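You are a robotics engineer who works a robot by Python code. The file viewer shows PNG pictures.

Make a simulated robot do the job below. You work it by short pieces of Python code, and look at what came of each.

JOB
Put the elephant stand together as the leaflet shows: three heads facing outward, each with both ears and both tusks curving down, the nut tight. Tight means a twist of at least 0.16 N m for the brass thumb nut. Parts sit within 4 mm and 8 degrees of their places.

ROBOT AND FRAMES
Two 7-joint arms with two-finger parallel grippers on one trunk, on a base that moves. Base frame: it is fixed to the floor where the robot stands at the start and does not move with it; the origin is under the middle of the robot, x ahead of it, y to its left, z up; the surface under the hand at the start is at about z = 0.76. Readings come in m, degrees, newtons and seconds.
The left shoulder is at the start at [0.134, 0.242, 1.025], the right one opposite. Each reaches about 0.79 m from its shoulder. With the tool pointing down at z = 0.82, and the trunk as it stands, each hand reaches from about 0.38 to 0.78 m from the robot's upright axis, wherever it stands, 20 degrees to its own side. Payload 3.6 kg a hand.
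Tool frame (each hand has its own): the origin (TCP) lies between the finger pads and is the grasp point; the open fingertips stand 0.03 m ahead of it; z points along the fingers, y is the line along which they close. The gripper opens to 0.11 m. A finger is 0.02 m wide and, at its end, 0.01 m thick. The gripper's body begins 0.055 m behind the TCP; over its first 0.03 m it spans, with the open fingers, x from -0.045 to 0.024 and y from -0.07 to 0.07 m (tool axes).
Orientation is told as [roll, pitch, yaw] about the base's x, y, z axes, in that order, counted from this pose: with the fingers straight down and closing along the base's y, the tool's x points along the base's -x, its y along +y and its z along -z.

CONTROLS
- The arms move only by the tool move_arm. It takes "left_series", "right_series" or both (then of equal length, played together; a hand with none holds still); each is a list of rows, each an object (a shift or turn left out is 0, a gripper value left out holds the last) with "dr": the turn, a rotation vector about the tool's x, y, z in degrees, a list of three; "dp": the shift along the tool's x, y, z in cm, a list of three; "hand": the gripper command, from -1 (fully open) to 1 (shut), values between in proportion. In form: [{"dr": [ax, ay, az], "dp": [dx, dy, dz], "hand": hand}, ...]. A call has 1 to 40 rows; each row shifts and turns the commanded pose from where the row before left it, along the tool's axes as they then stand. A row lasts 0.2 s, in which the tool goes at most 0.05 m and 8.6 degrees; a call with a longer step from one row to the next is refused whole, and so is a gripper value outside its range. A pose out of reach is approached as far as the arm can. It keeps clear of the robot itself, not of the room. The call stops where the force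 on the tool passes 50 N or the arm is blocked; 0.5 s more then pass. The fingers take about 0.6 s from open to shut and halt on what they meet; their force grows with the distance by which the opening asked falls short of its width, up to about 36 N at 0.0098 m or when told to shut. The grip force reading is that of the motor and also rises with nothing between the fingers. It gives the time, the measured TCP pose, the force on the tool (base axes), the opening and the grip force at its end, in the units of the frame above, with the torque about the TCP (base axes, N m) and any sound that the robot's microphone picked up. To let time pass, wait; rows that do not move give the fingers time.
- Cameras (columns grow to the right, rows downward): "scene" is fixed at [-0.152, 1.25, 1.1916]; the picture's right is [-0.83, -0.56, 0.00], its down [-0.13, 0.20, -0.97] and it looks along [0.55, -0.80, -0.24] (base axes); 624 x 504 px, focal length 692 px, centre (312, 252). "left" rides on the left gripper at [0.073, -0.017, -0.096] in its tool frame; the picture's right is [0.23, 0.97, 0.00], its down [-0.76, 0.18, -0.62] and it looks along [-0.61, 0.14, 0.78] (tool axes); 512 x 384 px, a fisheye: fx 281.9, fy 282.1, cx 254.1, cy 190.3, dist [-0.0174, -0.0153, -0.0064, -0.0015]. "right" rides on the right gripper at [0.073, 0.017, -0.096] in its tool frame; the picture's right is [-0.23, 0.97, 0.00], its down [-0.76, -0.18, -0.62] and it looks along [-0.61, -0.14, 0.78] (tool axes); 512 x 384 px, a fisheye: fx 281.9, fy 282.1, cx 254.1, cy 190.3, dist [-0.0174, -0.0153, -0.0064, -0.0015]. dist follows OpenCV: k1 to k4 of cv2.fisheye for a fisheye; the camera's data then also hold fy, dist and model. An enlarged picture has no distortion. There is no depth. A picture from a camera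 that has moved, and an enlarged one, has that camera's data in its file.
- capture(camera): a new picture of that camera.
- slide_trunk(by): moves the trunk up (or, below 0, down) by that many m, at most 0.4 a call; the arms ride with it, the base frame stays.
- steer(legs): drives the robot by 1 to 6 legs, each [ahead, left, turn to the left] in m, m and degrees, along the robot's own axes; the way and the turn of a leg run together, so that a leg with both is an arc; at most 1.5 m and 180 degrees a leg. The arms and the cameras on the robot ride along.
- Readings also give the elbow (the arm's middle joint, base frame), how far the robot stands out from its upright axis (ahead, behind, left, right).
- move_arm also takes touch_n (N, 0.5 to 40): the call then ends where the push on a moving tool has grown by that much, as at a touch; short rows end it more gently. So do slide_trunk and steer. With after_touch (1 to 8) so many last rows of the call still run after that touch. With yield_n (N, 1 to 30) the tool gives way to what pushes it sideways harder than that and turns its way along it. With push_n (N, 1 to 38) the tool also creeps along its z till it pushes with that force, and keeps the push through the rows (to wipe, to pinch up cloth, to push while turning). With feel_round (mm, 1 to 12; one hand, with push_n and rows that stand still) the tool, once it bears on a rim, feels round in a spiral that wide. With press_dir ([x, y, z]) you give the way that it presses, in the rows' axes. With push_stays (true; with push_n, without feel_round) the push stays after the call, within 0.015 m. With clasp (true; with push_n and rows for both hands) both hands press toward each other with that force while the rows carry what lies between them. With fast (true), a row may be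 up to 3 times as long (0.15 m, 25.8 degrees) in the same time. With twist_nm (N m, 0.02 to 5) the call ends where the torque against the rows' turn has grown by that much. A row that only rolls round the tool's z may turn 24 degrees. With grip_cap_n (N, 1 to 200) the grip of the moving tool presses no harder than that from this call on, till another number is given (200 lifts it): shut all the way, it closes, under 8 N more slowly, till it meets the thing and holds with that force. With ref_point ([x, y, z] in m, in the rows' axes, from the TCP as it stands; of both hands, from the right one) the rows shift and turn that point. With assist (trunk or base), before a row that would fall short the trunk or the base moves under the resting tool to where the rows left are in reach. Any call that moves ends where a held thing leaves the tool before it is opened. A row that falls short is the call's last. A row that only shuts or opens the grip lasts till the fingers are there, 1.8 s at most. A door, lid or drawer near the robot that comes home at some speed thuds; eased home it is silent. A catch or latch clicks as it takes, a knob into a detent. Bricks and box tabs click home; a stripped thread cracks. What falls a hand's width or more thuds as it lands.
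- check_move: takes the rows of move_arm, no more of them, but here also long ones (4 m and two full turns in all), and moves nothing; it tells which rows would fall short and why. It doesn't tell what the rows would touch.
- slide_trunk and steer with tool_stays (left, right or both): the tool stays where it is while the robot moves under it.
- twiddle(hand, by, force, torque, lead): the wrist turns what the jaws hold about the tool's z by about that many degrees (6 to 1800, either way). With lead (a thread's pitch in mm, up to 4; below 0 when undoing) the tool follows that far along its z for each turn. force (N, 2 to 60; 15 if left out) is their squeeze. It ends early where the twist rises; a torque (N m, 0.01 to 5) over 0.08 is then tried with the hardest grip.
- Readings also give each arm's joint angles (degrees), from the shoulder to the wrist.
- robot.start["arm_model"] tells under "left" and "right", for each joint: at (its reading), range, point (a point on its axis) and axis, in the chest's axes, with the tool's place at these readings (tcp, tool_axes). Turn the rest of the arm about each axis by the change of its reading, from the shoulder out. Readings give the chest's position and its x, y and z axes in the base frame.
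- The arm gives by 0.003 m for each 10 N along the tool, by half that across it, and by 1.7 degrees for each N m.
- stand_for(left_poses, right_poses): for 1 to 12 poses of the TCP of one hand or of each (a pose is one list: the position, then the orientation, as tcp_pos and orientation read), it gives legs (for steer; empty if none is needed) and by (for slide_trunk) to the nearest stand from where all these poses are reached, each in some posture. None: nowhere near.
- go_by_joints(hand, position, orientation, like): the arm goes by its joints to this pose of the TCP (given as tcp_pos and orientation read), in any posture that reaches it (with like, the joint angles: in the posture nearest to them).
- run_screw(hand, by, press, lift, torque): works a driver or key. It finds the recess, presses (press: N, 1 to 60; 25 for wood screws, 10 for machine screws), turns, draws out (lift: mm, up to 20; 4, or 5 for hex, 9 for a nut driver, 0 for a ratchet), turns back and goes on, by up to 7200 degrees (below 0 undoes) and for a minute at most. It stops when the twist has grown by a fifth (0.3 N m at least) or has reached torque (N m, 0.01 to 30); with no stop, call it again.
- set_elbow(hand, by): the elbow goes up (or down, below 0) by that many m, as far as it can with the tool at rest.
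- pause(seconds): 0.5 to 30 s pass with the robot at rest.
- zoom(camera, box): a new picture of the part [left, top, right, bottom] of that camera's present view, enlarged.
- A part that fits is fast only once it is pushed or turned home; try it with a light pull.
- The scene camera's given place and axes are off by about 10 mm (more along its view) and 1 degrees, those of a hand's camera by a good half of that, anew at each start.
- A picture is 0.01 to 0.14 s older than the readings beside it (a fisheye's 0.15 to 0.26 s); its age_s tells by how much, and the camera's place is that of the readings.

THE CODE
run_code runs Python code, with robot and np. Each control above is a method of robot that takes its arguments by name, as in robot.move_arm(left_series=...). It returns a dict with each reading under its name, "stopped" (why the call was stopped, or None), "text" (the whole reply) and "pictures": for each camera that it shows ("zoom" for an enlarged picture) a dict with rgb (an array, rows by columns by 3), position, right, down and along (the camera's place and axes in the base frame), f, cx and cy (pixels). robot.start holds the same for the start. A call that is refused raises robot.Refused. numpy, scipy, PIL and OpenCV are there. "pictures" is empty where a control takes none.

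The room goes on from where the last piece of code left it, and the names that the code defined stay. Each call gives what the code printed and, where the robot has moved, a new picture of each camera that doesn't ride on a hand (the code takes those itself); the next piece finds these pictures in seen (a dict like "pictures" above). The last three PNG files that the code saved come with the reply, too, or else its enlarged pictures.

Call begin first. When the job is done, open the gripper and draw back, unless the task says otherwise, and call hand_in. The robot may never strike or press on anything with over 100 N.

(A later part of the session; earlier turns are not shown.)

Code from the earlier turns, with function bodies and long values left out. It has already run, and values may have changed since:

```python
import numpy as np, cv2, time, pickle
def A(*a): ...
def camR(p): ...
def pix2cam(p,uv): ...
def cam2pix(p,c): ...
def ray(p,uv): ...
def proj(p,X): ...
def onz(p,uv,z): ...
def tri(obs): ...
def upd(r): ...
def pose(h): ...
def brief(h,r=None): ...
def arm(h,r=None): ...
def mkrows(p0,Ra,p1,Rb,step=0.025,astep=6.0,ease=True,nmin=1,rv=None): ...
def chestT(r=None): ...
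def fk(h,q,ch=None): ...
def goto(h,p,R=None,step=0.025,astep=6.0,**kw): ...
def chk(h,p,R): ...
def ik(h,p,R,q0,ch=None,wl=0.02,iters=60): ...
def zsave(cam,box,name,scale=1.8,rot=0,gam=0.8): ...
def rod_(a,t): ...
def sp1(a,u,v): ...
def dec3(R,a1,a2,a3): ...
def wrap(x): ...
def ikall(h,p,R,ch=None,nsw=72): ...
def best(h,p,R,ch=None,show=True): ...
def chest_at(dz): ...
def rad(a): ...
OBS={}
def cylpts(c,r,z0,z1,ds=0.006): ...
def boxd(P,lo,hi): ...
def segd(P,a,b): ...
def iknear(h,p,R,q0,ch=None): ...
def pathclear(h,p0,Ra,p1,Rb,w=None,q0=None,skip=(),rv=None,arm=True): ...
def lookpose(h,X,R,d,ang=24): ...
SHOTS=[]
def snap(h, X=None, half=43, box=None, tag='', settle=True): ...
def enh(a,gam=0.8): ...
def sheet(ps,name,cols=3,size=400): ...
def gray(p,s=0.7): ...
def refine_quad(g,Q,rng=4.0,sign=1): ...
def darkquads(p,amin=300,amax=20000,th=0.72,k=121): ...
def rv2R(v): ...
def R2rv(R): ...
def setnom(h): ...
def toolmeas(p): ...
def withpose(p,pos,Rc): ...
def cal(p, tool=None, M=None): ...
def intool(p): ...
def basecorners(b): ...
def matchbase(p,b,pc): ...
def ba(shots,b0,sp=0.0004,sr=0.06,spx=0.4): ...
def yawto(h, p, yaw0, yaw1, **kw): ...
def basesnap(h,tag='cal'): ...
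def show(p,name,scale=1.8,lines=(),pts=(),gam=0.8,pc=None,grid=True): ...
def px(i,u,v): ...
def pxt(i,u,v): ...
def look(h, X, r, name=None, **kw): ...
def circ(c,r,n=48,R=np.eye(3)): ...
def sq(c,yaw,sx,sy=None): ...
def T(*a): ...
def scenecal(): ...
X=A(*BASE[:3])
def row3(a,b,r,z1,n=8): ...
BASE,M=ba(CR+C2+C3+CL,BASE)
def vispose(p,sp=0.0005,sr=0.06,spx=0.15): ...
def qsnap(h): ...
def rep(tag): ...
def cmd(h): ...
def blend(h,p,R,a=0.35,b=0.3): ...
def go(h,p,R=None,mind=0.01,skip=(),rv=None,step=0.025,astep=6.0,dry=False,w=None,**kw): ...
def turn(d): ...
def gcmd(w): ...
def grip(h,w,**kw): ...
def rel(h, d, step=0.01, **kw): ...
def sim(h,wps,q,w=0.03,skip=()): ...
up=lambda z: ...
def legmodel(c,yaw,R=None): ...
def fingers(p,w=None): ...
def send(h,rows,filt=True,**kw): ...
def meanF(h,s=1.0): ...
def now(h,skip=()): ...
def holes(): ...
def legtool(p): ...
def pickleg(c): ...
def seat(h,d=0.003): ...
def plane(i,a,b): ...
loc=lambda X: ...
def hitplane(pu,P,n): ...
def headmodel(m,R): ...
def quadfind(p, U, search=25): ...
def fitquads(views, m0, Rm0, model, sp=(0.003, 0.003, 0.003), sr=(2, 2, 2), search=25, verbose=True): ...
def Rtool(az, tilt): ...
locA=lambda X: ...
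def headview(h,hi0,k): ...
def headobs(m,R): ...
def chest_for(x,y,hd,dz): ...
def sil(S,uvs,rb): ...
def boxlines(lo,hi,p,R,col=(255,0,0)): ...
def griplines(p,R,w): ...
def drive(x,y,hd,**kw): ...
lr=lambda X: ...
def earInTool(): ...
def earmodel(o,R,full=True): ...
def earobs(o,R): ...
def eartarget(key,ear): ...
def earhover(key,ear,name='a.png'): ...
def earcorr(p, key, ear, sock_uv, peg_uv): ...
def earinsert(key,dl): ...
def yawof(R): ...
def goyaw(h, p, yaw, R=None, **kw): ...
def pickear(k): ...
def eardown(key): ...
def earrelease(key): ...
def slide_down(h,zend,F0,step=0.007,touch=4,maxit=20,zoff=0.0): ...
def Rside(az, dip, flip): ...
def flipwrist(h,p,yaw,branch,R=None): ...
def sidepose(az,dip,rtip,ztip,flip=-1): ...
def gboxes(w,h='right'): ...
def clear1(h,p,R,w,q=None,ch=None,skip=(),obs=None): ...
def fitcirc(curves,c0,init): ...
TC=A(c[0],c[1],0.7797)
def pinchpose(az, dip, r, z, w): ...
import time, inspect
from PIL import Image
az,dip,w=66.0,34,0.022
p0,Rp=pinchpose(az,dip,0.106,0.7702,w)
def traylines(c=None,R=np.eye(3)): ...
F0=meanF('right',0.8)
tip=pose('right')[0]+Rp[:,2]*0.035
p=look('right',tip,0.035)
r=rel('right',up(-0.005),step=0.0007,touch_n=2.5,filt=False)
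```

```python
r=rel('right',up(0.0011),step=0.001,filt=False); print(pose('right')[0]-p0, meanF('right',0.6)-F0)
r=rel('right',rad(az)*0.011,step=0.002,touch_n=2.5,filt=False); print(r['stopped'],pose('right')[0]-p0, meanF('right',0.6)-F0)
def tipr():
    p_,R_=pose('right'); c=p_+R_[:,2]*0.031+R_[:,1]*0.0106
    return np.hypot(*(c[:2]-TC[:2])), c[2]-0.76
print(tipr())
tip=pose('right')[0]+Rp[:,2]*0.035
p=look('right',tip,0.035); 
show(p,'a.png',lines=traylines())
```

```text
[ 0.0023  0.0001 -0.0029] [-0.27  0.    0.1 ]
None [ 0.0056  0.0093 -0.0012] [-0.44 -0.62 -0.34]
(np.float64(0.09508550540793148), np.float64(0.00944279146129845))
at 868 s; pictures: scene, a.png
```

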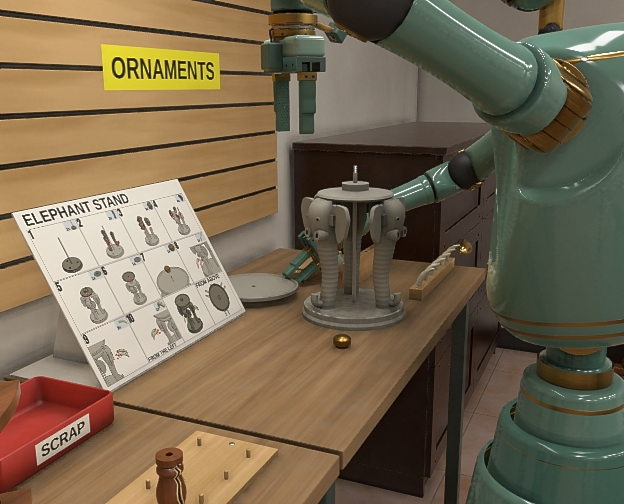

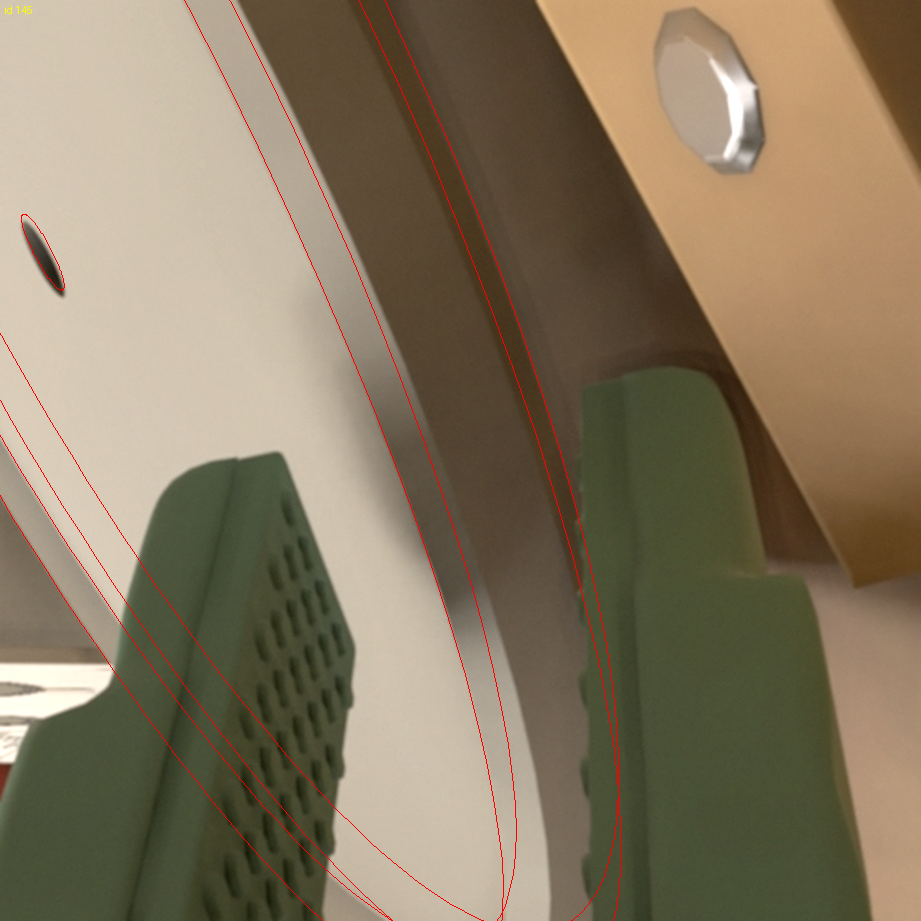

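```python
r=rel('right',up(-0.0005)+rad(az)*0.002,step=0.001,touch_n=2.5,filt=False); print(r['stopped'],tipr(), meanF('right',1)-F0)
r=rel('right',rad(az)*0.002,step=0.001,touch_n=2.5,filt=False); print(r['stopped'],tipr(), meanF('right',1)-F0)
tip=pose('right')[0]+Rp[:,2]*0.035
p=look('right',tip,0.035); 
show(p,'a.png',lines=traylines())
pz=robot.zoom(camera='scene',box=[226,230,330,314])['pictures']['zoom']; 
Image.fromarray(pz['rgb']).resize((1248,1008),Image.LANCZOS).save('b.png')
```

```text
None (np.float64(0.0941377473279344), np.float64(0.007942791461298504)) [0.05 0.01 0.15]
touch: stopped in row 2 (right hand
stopped in row 2 (right hand): the force on the tool changed by as much as was asked; the commanded pose now lies on the row's line, as far along as the tool got (np.float64(0.0921845977495983), np.float64(0.008142791461298482)) [-0.21 -0.34 -1.36]
at 873 s; pictures: scene, a.png, b.png
```

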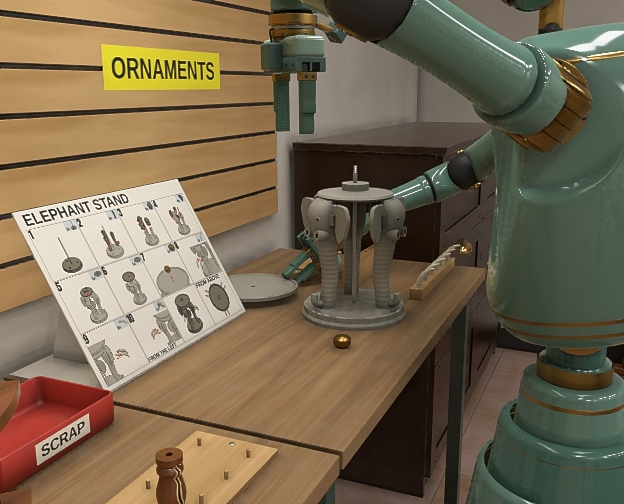

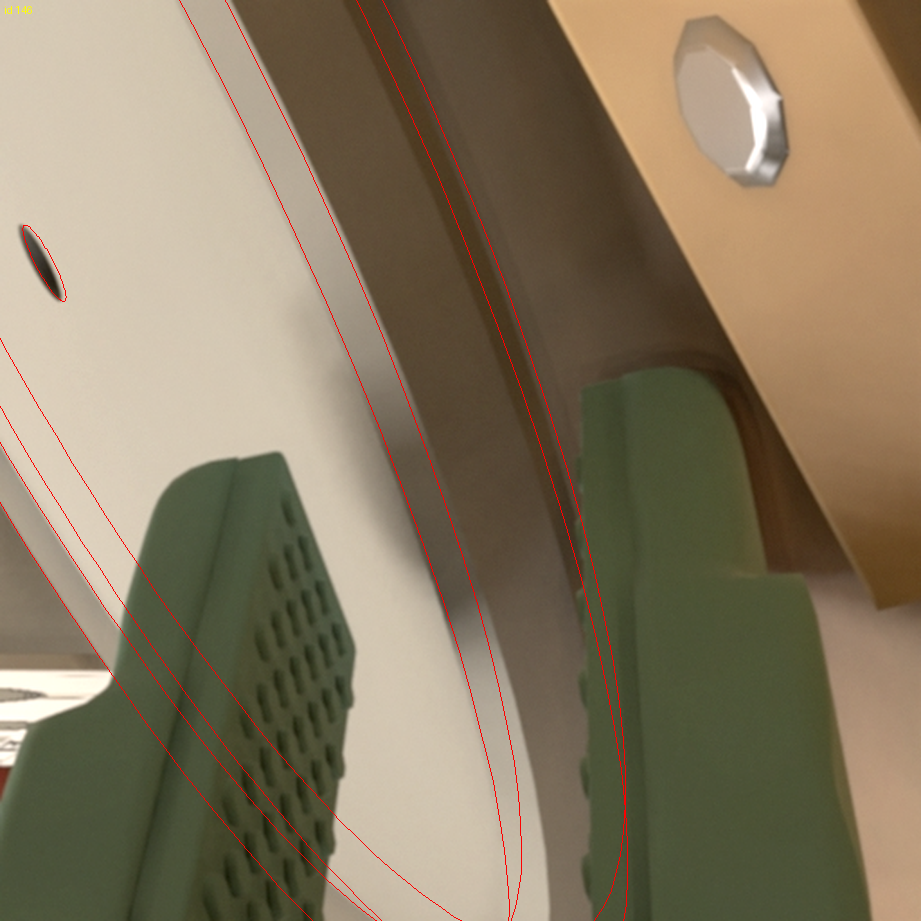

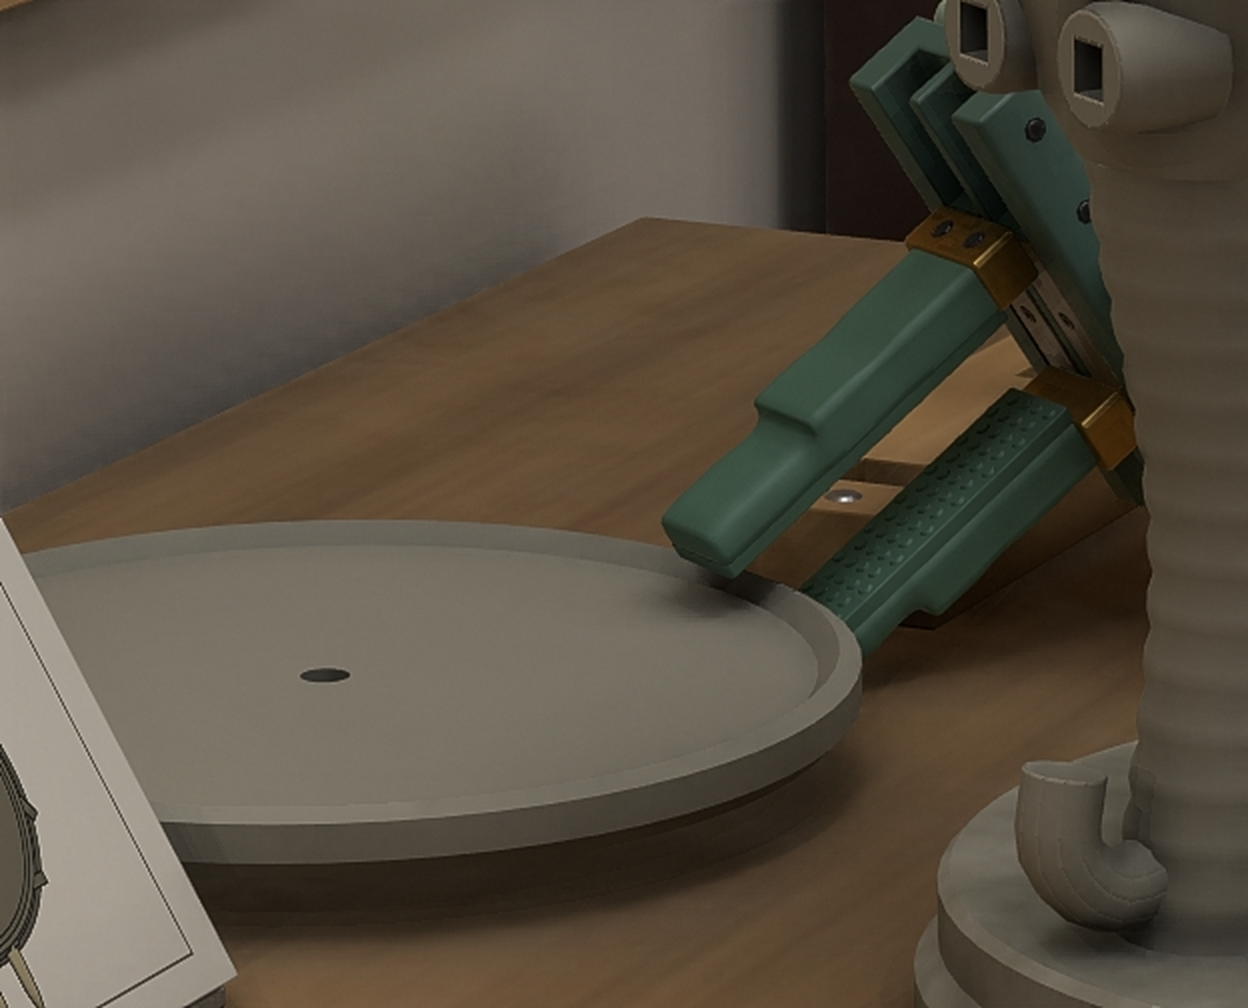

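```python
r=robot.move_arm(right_series=[{'hand':gcmd(0.016)},{'hand':gcmd(0.012)},{'hand':gcmd(0.006)},{'hand':1.0},{},{}],grip_cap_n=200); upd(r); brief('right')
print(tipr(), meanF('right',1)-F0)
tip=pose('right')[0]+Rp[:,2]*0.035
p=look('right',tip,0.035); 
show(p,'a.png',lines=traylines())
pz=robot.zoom(camera='scene',box=[226,230,330,314])['pictures']['zoom']; 
Image.fromarray(pz['rgb']).resize((1248,1008),Image.LANCZOS).save('b.png')
```

```text
right pos [ 0.6959 -0.007   0.7936] rpy [-55.9, 0.0, 156.0] F [0.3, 0.3, 0.2] T [-0.01, -0.01, 0.01] w 0.0 g 28.7 stop None
(np.float64(0.09297345660658453), np.float64(0.007442751621541066)) [-0.05 -0.1   0.27]
at 876 s; pictures: scene, a.png, b.png
```

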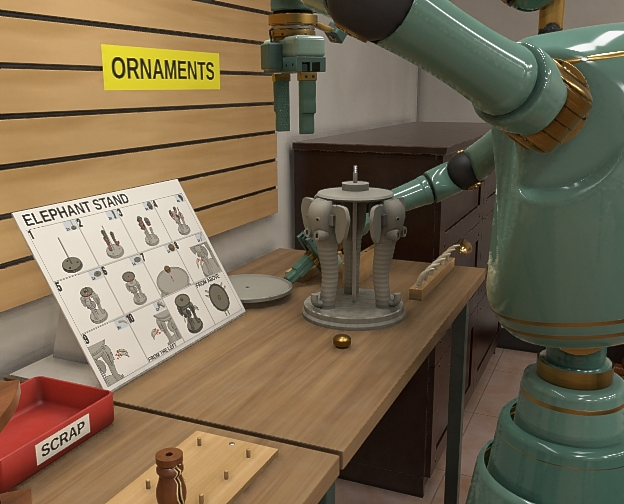

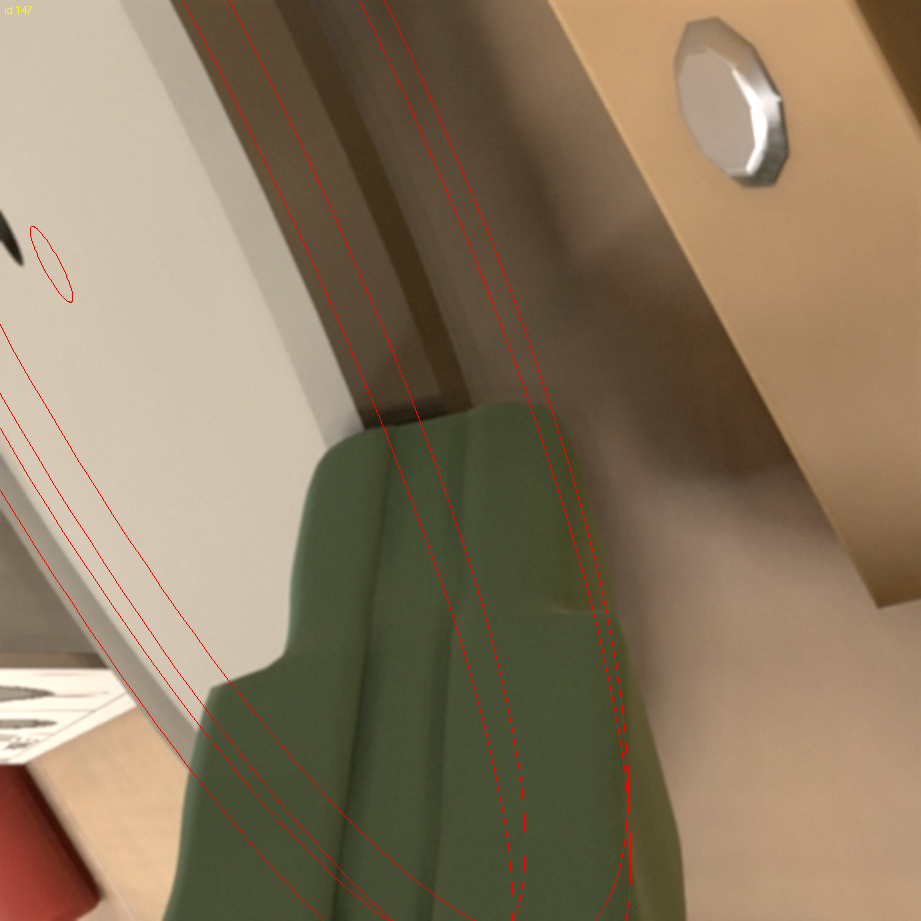

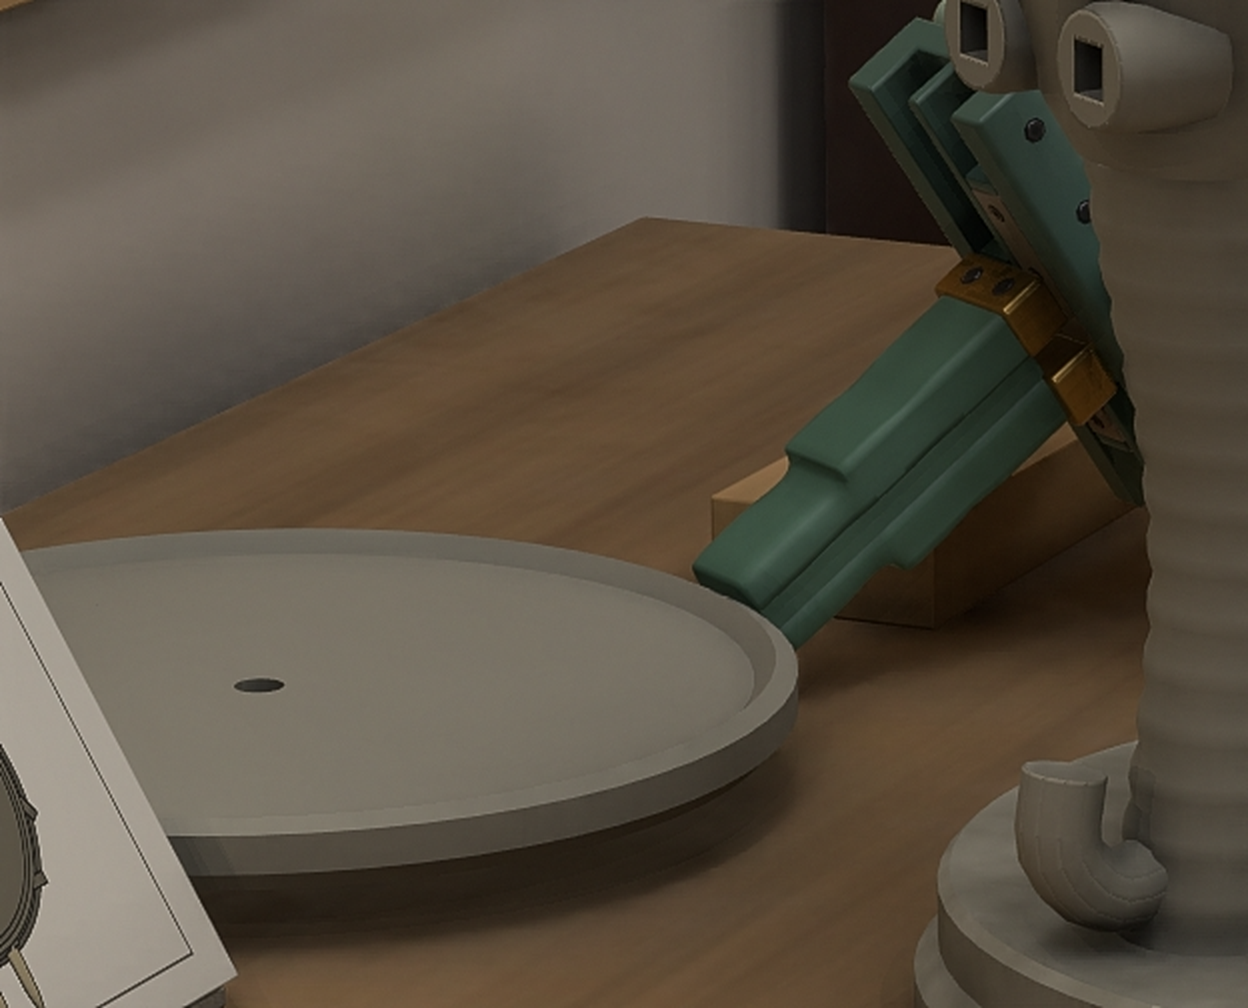

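```python
r=rel('right',-rad(az)*0.006+up(0.002),step=0.002,filt=False)
r=rel('right',up(0.03),step=0.006,filt=False); grip('right',0.022); brief('right')
p=look('right',A(TC[0],TC[1],0.78)+rad(az)*0.015,0.03); show(p,'a.png',lines=traylines(A(TC[0],TC[1],0.76)+rad(az)*0.015))
p2=look('right',A(TC[0],TC[1],0.78)+rad(az)*0.015,0.13); show(p2,'b.png',lines=traylines(A(TC[0],TC[1],0.76)+rad(az)*0.015))
```

```text
right pos [ 0.6943 -0.0116  0.8266] rpy [-55.8, 0.1, 156.0] F [0.3, -0.9, 0.5] T [-0.01, -0.01, -0.02] w 0.0218 g 0.1 stop None
at 881 s; pictures: scene, a.png, b.png
```

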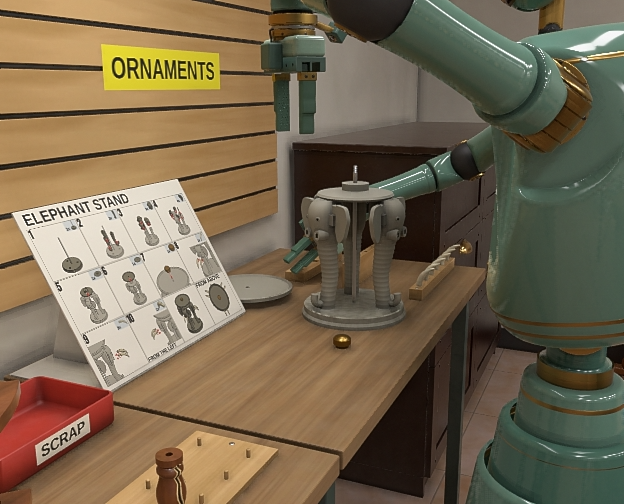

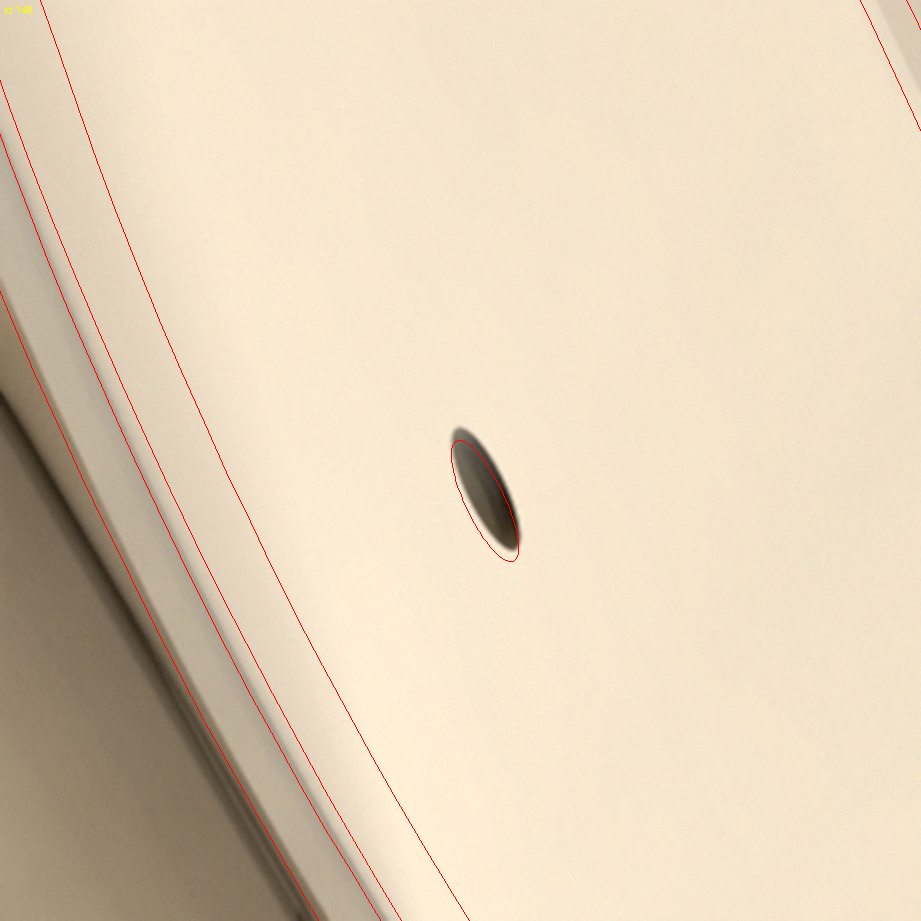

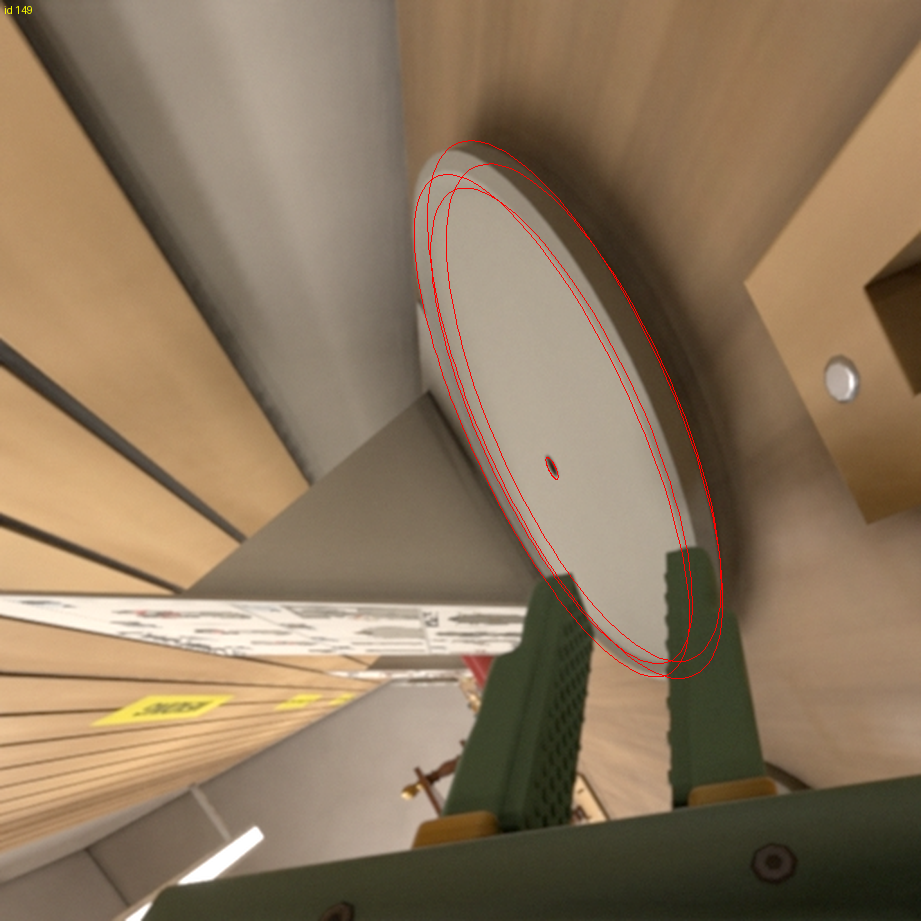

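```python
hc=onz(*((lambda a:a)(px(148,486,489))),0.7797) if False else None
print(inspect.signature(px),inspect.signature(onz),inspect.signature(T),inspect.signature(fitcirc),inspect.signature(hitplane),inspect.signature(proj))
print(px(148,486,489))
cam=p2['position']; print(cam)
c=A(TC[0],TC[1],0.78)+rad(az)*0.015
d=c[:2]-cam[:2]; D=np.linalg.norm(d); a0=np.degrees(np.arctan2(-d[1],-d[0])); da=np.degrees(np.arccos(0.1/D)); print(a0,da)
X1=c+rad(a0+da)*0.095
p=look('right',X1,0.022); show(p,'a.png',grid=True)
X2=c+rad(a0)*0.095
p=look('right',X2,0.02); show(p,'b.png',grid=True)
```

```text
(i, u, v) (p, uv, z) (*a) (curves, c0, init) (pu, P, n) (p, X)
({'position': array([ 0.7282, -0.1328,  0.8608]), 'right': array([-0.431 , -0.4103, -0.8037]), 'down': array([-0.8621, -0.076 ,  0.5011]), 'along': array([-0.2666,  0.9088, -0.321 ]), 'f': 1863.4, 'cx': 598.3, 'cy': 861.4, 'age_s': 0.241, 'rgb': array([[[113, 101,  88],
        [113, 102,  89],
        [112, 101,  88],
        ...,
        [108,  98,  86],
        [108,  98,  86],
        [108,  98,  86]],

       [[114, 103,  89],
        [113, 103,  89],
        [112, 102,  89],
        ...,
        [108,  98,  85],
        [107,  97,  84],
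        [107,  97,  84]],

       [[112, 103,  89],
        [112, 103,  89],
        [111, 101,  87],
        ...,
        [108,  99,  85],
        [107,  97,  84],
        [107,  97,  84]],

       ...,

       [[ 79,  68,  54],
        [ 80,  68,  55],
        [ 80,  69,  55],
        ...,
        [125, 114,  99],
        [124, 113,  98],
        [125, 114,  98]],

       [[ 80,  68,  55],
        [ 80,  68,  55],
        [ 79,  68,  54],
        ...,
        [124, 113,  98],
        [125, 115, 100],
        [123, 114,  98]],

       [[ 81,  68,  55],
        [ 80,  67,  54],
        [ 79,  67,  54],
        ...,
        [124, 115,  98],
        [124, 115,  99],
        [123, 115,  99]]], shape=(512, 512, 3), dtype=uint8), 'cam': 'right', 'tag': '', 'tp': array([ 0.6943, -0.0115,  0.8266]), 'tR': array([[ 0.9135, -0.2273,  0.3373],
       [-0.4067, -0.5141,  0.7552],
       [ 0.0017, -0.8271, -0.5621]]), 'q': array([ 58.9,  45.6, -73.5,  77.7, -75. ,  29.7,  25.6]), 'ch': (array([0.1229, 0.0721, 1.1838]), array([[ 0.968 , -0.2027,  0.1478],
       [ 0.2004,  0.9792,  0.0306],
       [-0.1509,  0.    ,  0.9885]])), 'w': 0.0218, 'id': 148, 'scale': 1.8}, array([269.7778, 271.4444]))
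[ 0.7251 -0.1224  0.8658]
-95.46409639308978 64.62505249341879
at 882 s; pictures: scene, a.png, b.png
```

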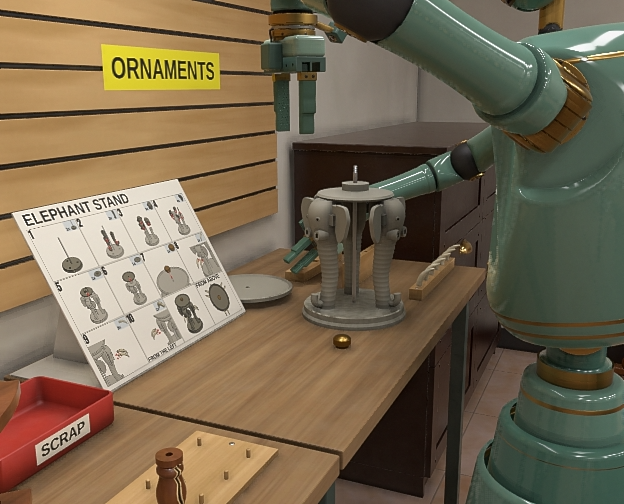

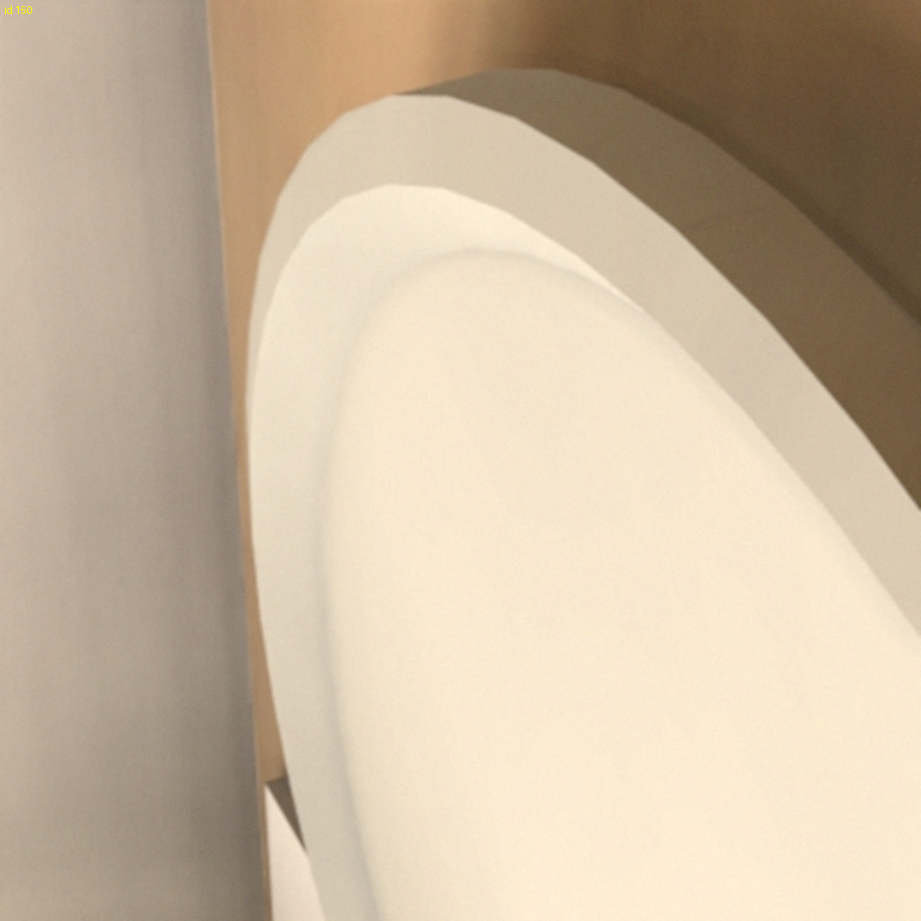

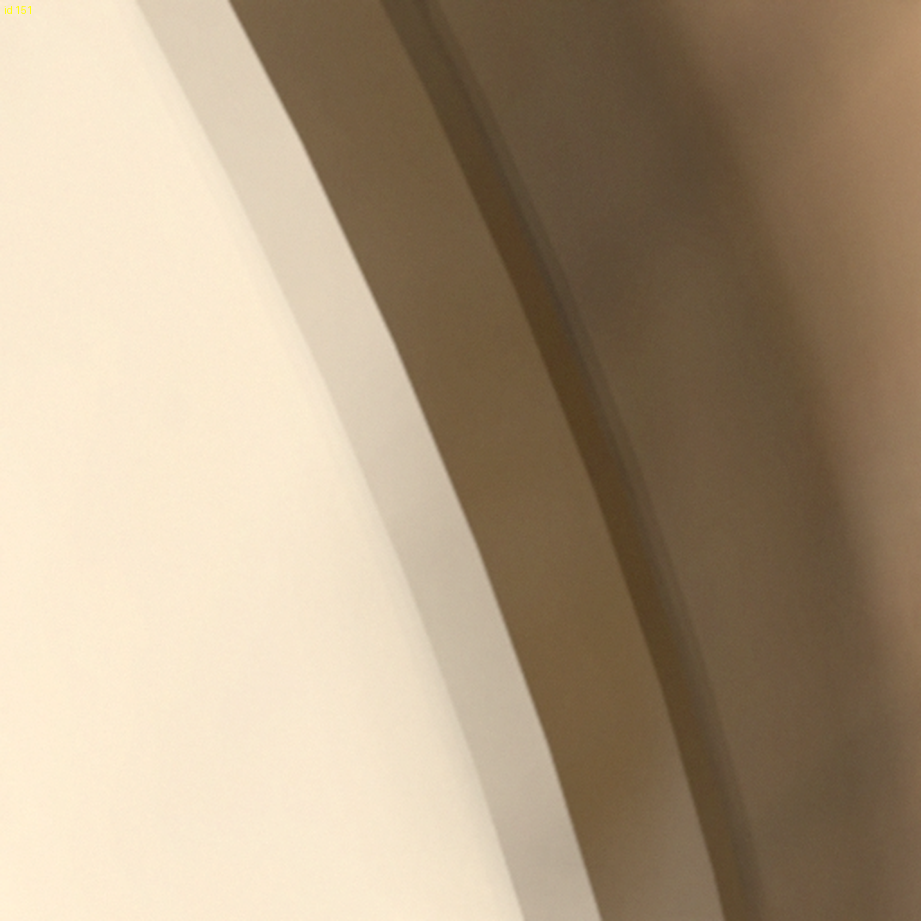

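```python
cur={
'itop':[(150,u,v) for u,v in [(250,400),(265,300),(300,232),(345,198),(392,184),(440,188),(510,213),(580,258),(640,308),(750,420),(850,545),(915,628)]]+[(151,u,v) for u,v in [(133,0),(232,185),(330,395),(425,630),(523,915)]],
'otop':[(150,u,v) for u,v in [(255,290),(280,195),(310,145),(350,112),(395,95),(448,97),(515,118),(595,163),(680,230),(770,320),(865,432),(915,503)]]+[(151,u,v) for u,v in [(230,0),(298,135),(393,340),(478,550),(548,745),(600,915)]],
'olow':[(150,u,v) for u,v in [(490,71),(550,70),(620,88),(700,130),(790,197),(880,280)]]+[(151,u,v) for u,v in [(380,0),(450,148),(518,295),(595,490),(662,690),(722,915)]],
'floor':[(150,u,v) for u,v in [(372,915),(335,700),(325,560),(335,420),(360,320),(410,268),(470,250),(540,260),(590,282)]],
}
names=list(cur)
def res(x):
    out=[]
    for j,k in enumerate(names):
        r_,h_=x[2+2*j],x[3+2*j]
        for a in cur[k]:
            X=onz(*px(*a),0.76+h_); out.append((np.hypot(*(X[:2]-x[:2]))-r_)*1000)
    X=onz(*px(148,486,489),0.76+x[9]); out+=list((X[:2]-x[:2])*1000*2)
    return np.array(out)
from scipy.optimize import least_squares as lsq
x0=np.r_[TC[:2]+rad(az)[:2]*0.015,[0.094,0.023,0.0985,0.023,0.1,0.015,0.09,0.019]]
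s=lsq(res,x0,x_scale=0.001); print(s.x.round(4), np.abs(s.fun).max(), np.sqrt((s.fun**2).mean()))
TC2=s.x[:2]
for a in [(151,412,0),(151,500,175),(151,580,370),(151,660,590),(151,740,850)]:
    print([ (h_,round(float(np.hypot(*(onz(*px(*a),0.76+h_)[:2]-TC2))),4)) for h_ in (0.012,0.010,0.005,0.0)])
```

```text
[ 0.7282 -0.1333  0.0002  0.1009  0.0002  0.1009  0.0002  0.1009  0.0002  0.1009] 0.0015731528574893276 0.0007426408689326266
[(0.012, 0.1502), (0.01, 0.1536), (0.005, 0.162), (0.0, 0.1704)]
[(0.012, 0.1477), (0.01, 0.151), (0.005, 0.1593), (0.0, 0.1676)]
[(0.012, 0.1469), (0.01, 0.1502), (0.005, 0.1584), (0.0, 0.1667)]
[(0.012, 0.1476), (0.01, 0.1509), (0.005, 0.1592), (0.0, 0.1675)]
[(0.012, 0.1509), (0.01, 0.1543), (0.005, 0.1628), (0.0, 0.1713)]
at 882 s; pictures: none, as the robot has not moved
```

```python
def res2(x): return np.r_[res(x),(x[9]-0.0197)*1e5]
s=lsq(res2,x0,x_scale=0.001); print(s.x.round(4), np.abs(s.fun).max(), np.sqrt((s.fun**2).mean()))
TC2=s.x[:2]
for a in [(151,412,0),(151,500,175),(151,580,370),(151,660,590),(151,740,850)]:
    print([ (h_,round(float(np.hypot(*(onz(*px(*a),0.76+h_)[:2]-TC2))),4)) for h_ in (0.012,0.010,0.008,0.005,0.0)])
pz=snap('scene',box=[226,250,310,318]) ; show(pz,'a.png',scale=2,lines=[circ(A(TC2[0],TC2[1],0.76+s.x[3+2*j]),s.x[2+2*j]) for j in range(4)])
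```

```text
[0.7478 0.1089 0.0942 0.024  0.0981 0.0218 0.0981 0.0149 0.0903 0.0197] 1.7012921063787183 0.3064211789134016
[(0.012, 0.0958), (0.01, 0.0926), (0.008, 0.0894), (0.005, 0.0847), (0.0, 0.0769)]
[(0.012, 0.0962), (0.01, 0.0929), (0.008, 0.0897), (0.005, 0.0848), (0.0, 0.0767)]
[(0.012, 0.096), (0.01, 0.0927), (0.008, 0.0894), (0.005, 0.0845), (0.0, 0.0762)]
[(0.012, 0.0961), (0.01, 0.0929), (0.008, 0.0896), (0.005, 0.0847), (0.0, 0.0766)]
[(0.012, 0.0966), (0.01, 0.0935), (0.008, 0.0904), (0.005, 0.0858), (0.0, 0.0782)]
at 883 s; pictures: scene, a.png
```

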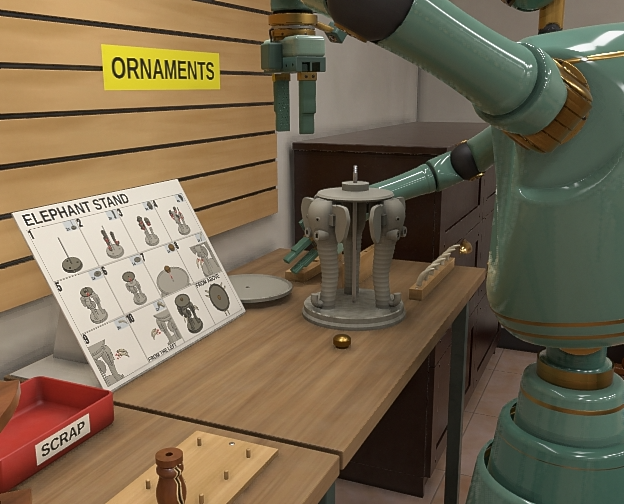

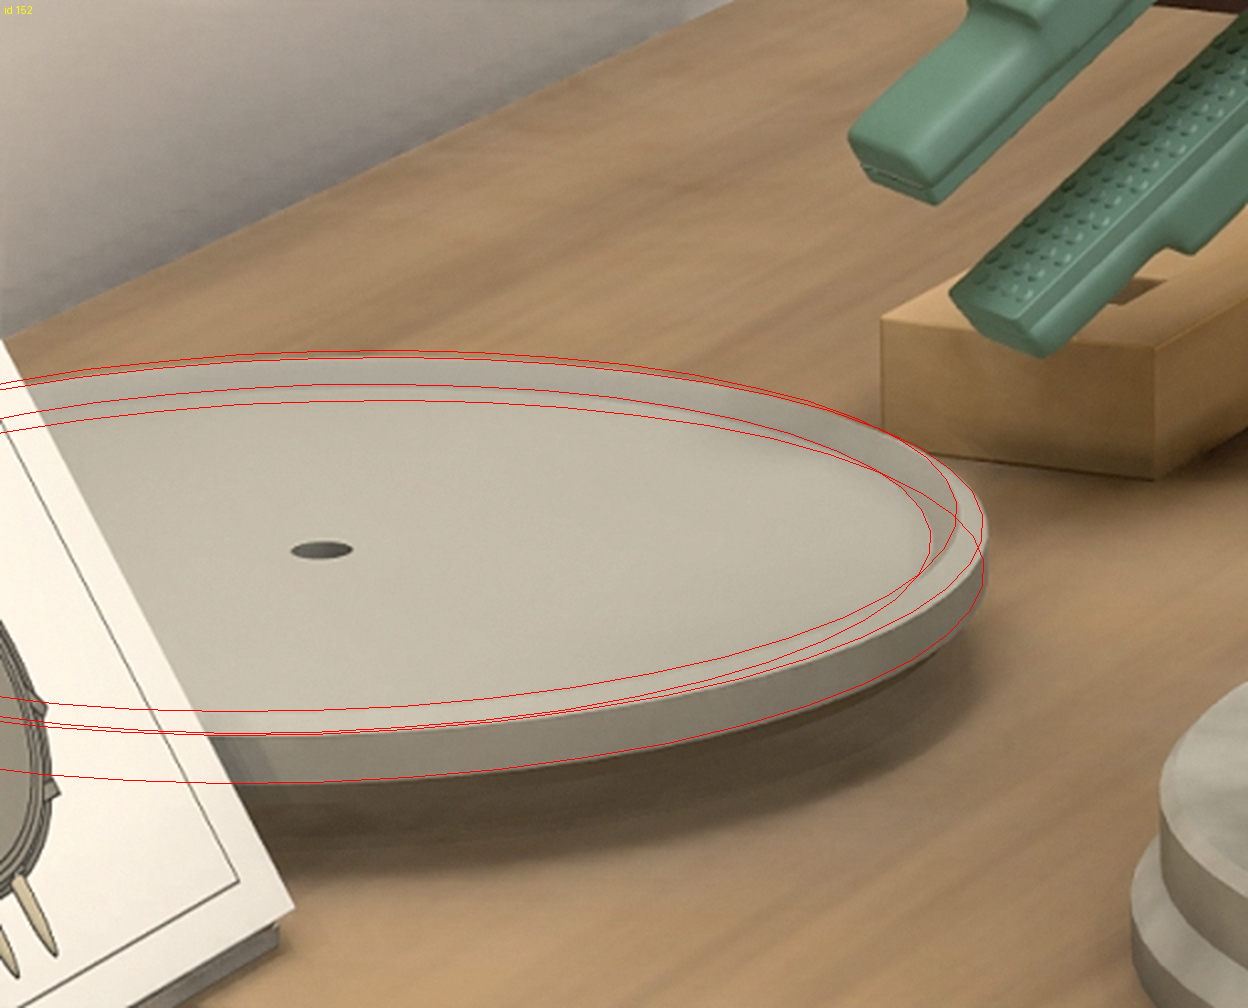

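```python
TC=A(TC2[0],TC2[1],TC[2] if len(TC)>2 else 0.78)
def trayobs(c):
    pts=[]
    for r_,h_ in [(0.098,0.015),(0.098,0.022),(0.094,0.024),(0.08,0.02),(0.06,0.02),(0.04,0.02),(0.02,0.02)]:
        t=np.arange(0,2*np.pi,0.004/r_); pts.append(np.stack([c[0]+r_*np.cos(t),c[1]+r_*np.sin(t),0.76+h_+0*t],1))
    return np.vstack(pts)
OBS['tray']=trayobs(TC)
ex,ey=rad(8.85),rad(98.85)
for k in ['ears','legs','easel','leaflet','tusks']:
    P_=OBS[k]; print(k,(P_@ex).min().round(3),(P_@ex).max().round(3),(P_@ey).min().round(3),(P_@ey).max().round(3),P_[:,2].max())
print('tray',TC@ex,TC@ey,'base',BASE@ex,BASE@ey)
grip('right',0.0,grip_cap_n=20)
Rq=Rside(62,60,-1)
def lowcorner(h='right'):
    p_,R_=pose(h); return p_+R_[:,2]*0.031+R_[:,1]*0.0100
def cornerpose(X,R_): return X-R_[:,2]*0.031-R_[:,1]*0.0100
X=A(TC[0],TC[1],0.7797)-rad(62)*0.080
r=go('right',cornerpose(X+up(0.03),Rq),Rq); brief('right'); arm('right')
F0=meanF('right',0.8)
r=go('right',cornerpose(X+up(0.006),Rq),Rq,skip=('tray',),touch_n=4)
r=rel('right',up(-0.012),step=0.001,touch_n=2.5,filt=False); c=lowcorner(); print(r['stopped'],np.hypot(*(c[:2]-TC[:2])),c[2]-0.76,meanF('right',0.8)-F0)
```

```text
ears 0.563 0.578 -0.433 -0.123 0.825
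legs 0.687 0.735 -0.393 -0.153 0.781
easel 0.7 0.893 0.078 0.106 1.02332049991174
leaflet 0.708 0.865 0.073 0.508 1.0267709216926648
tusks 0.372 0.435 -0.457 -0.134 0.83
Traceback (most recent call last):
  File "code120", line 11, in <module>
    print('tray',TC@ex,TC@ey,'base',BASE@ex,BASE@ey)
                                    ~~~~^~~
ValueError: matmul: Input operand 1 has a mismatch in its core dimension 0, with gufunc signature (n?,k),(k,m?)->(n?,m?) (size 3 is different from 6)
at 883 s; pictures: none, as the robot has not moved
```

```python
B0=A(BASE[0],BASE[1],0.76)
print('tray',TC@ex,TC@ey,'base',B0@ex,B0@ey)
grip('right',0.0,grip_cap_n=20)
Rq=Rside(62,60,-1)
def lowcorner(h='right'):
    p_,R_=pose(h); return p_+R_[:,2]*0.031+R_[:,1]*0.0100
def cornerpose(X,R_): return X-R_[:,2]*0.031-R_[:,1]*0.0100
X=A(TC[0],TC[1],0.7797)-rad(62)*0.080
r=go('right',cornerpose(X+up(0.03),Rq),Rq); brief('right'); arm('right')
F0=meanF('right',0.8)
r=go('right',cornerpose(X+up(0.006),Rq),Rq,skip=('tray',),touch_n=4)
r=rel('right',up(-0.012),step=0.001,touch_n=2.5,filt=False); c=lowcorner(); print(r['stopped'],np.hypot(*(c[:2]-TC[:2])),c[2]-0.76,meanF('right',0.8)-F0)
```

```text
tray 0.7556765063347938 -0.007486646504937561 base 0.5001532822975451 0.01304267911328073
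right pos [0.7063 0.0309 0.8415] rpy [-30.2, -0.2, 152.0] F [0.1, 0.5, 0.6] T [-0.01, 0.03, 0.01] w 0.0001 g 0.0 stop None
right q [83.0, 34.0, -97.2, 74.0, -104.8, 48.3, 65.7] elbow [0.4779, -0.255, 1.101] chest [0.1229, 0.0721, 1.1838]
touch: stopped in row 10 (right han
stopped in row 10 (right hand): the force on the tool changed by as much as was asked; the commanded pose now lies on the row's line, as far along as the tool got 0.0798785565138182 0.01994137190898493 [0.66 0.46 0.57]
at 891 s; pictures: scene
```

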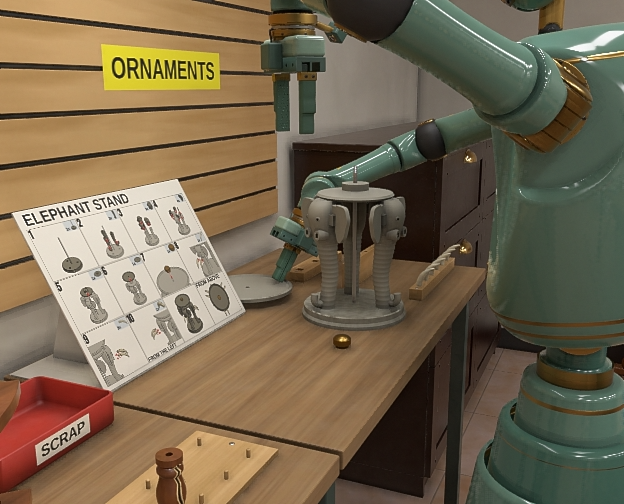

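```python
for i in range(7):
    r=rel('right',up(-0.002),step=0.001,touch_n=10,filt=False); c=lowcorner(); f=meanF('right',0.6)-F0
    print(r['stopped'] is not None,np.hypot(*(c[:2]-TC[:2])).round(4),(c[2]-0.76).round(4),f)
    if f[2]>10 or r['stopped']: break
pz=snap('scene',box=[216,240,320,324]) ; show(pz,'a.png',scale=2,lines=[circ(A(TC2[0],TC2[1],0.76+s.x[3+2*j]),s.x[2+2*j]) for j in (1,)])
```

```text
False 0.0802 0.0196 [-1.07 -0.61  5.8 ]
False 0.0802 0.0196 [-0.01 -1.13  5.82]
False 0.0803 0.0183 [-1.05 -2.63 10.91]
at 898 s; pictures: scene, a.png
```

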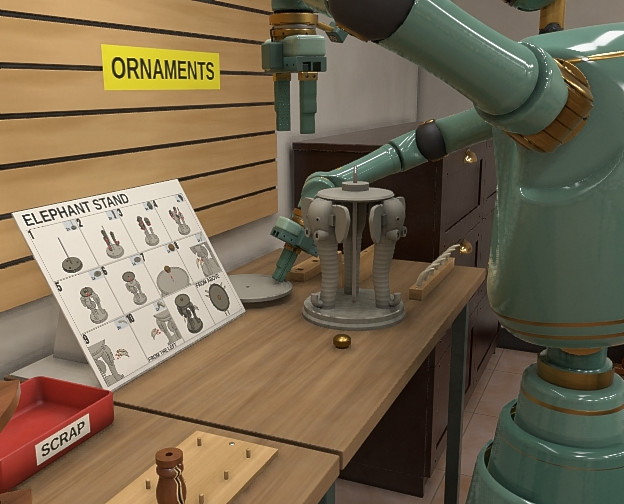

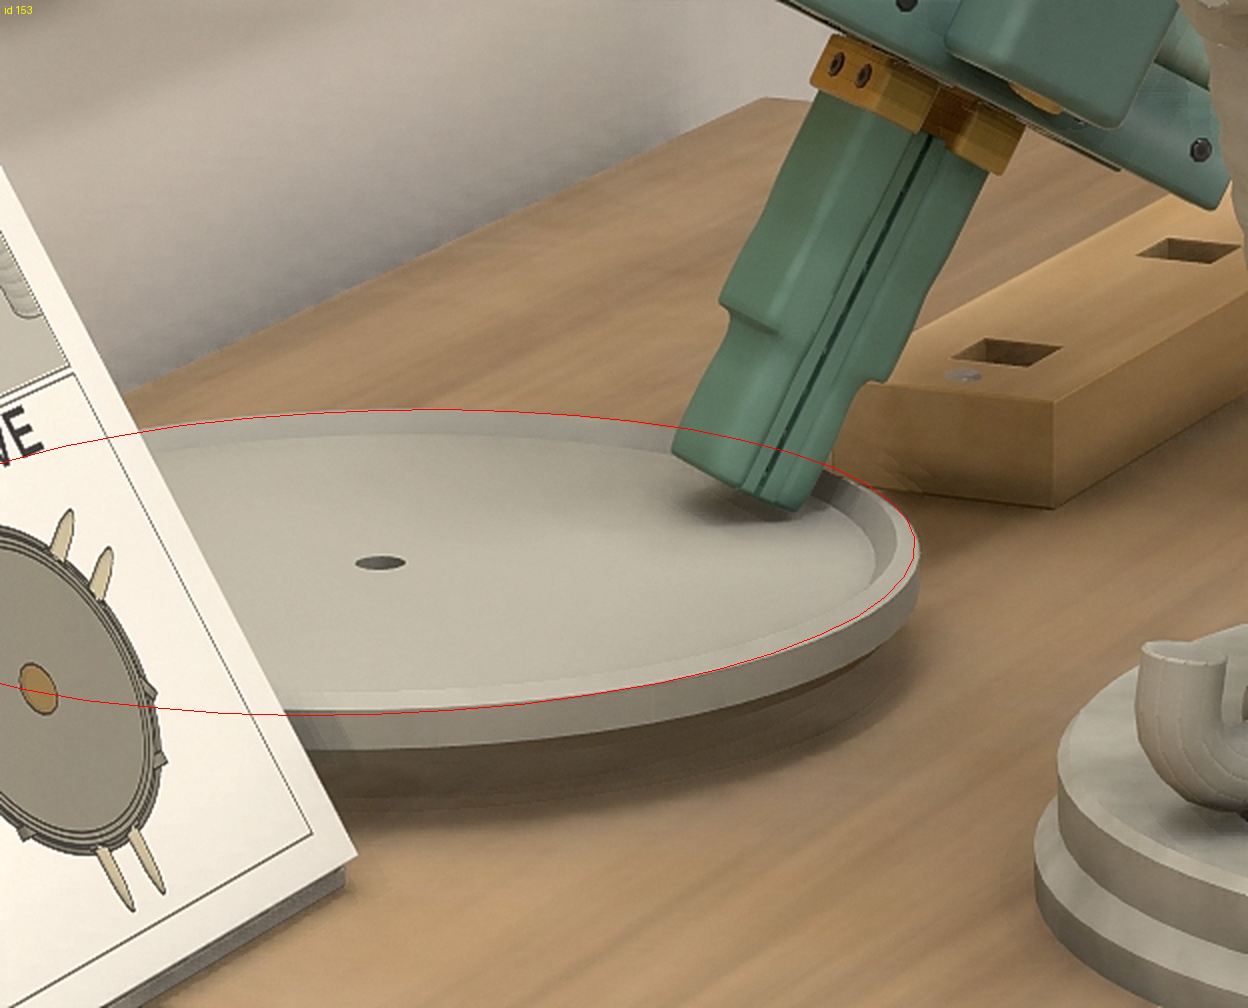

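```python
r=rel('right',up(0.0045),step=0.001,filt=False); c=lowcorner(); print(c[2]-0.76, meanF('right',0.6)-F0)
pz=snap('scene',box=[246,280,304,318]); 
im=pz['rgb'].astype(float)
lo,hi=np.percentile(im,0.5),np.percentile(im,60)
im2=np.clip((im-lo)/(hi-lo),0,1)**0.8*255
print(im.shape)
Image.fromarray(im2.astype(np.uint8)).resize((im.shape[1]*2,im.shape[0]*2),Image.LANCZOS).save('a.png')
show(pz,'b.png',scale=2,lines=[circ(A(TC2[0],TC2[1],0.76+h_),r_) for r_,h_ in [(0.098,0.0149),(0.094,0.011),(0.0767,0)]])
print([ (k,SHOTS[k]['cam'],SHOTS[k]['position'].round(3)) for k in range(136,143)] if isinstance(SHOTS,(list,dict)) else type(SHOTS))
```

```text
0.018753649030565978 [1.47 0.24 3.05]
(504, 624, 3)
[(136, 'left', array([0.428, 0.047, 1.135])), (137, 'scene', array([-0.152,  1.25 ,  1.192])), (138, 'scene', array([-0.152,  1.25 ,  1.192])), (139, 'scene', array([-0.152,  1.25 ,  1.192])), (140, 'right', array([ 0.669, -0.132,  0.812])), (141, 'right', array([ 0.669, -0.132,  0.812])), (142, 'right', array([ 0.669, -0.132,  0.812]))]
at 900 s; pictures: scene, a.png, b.png
```

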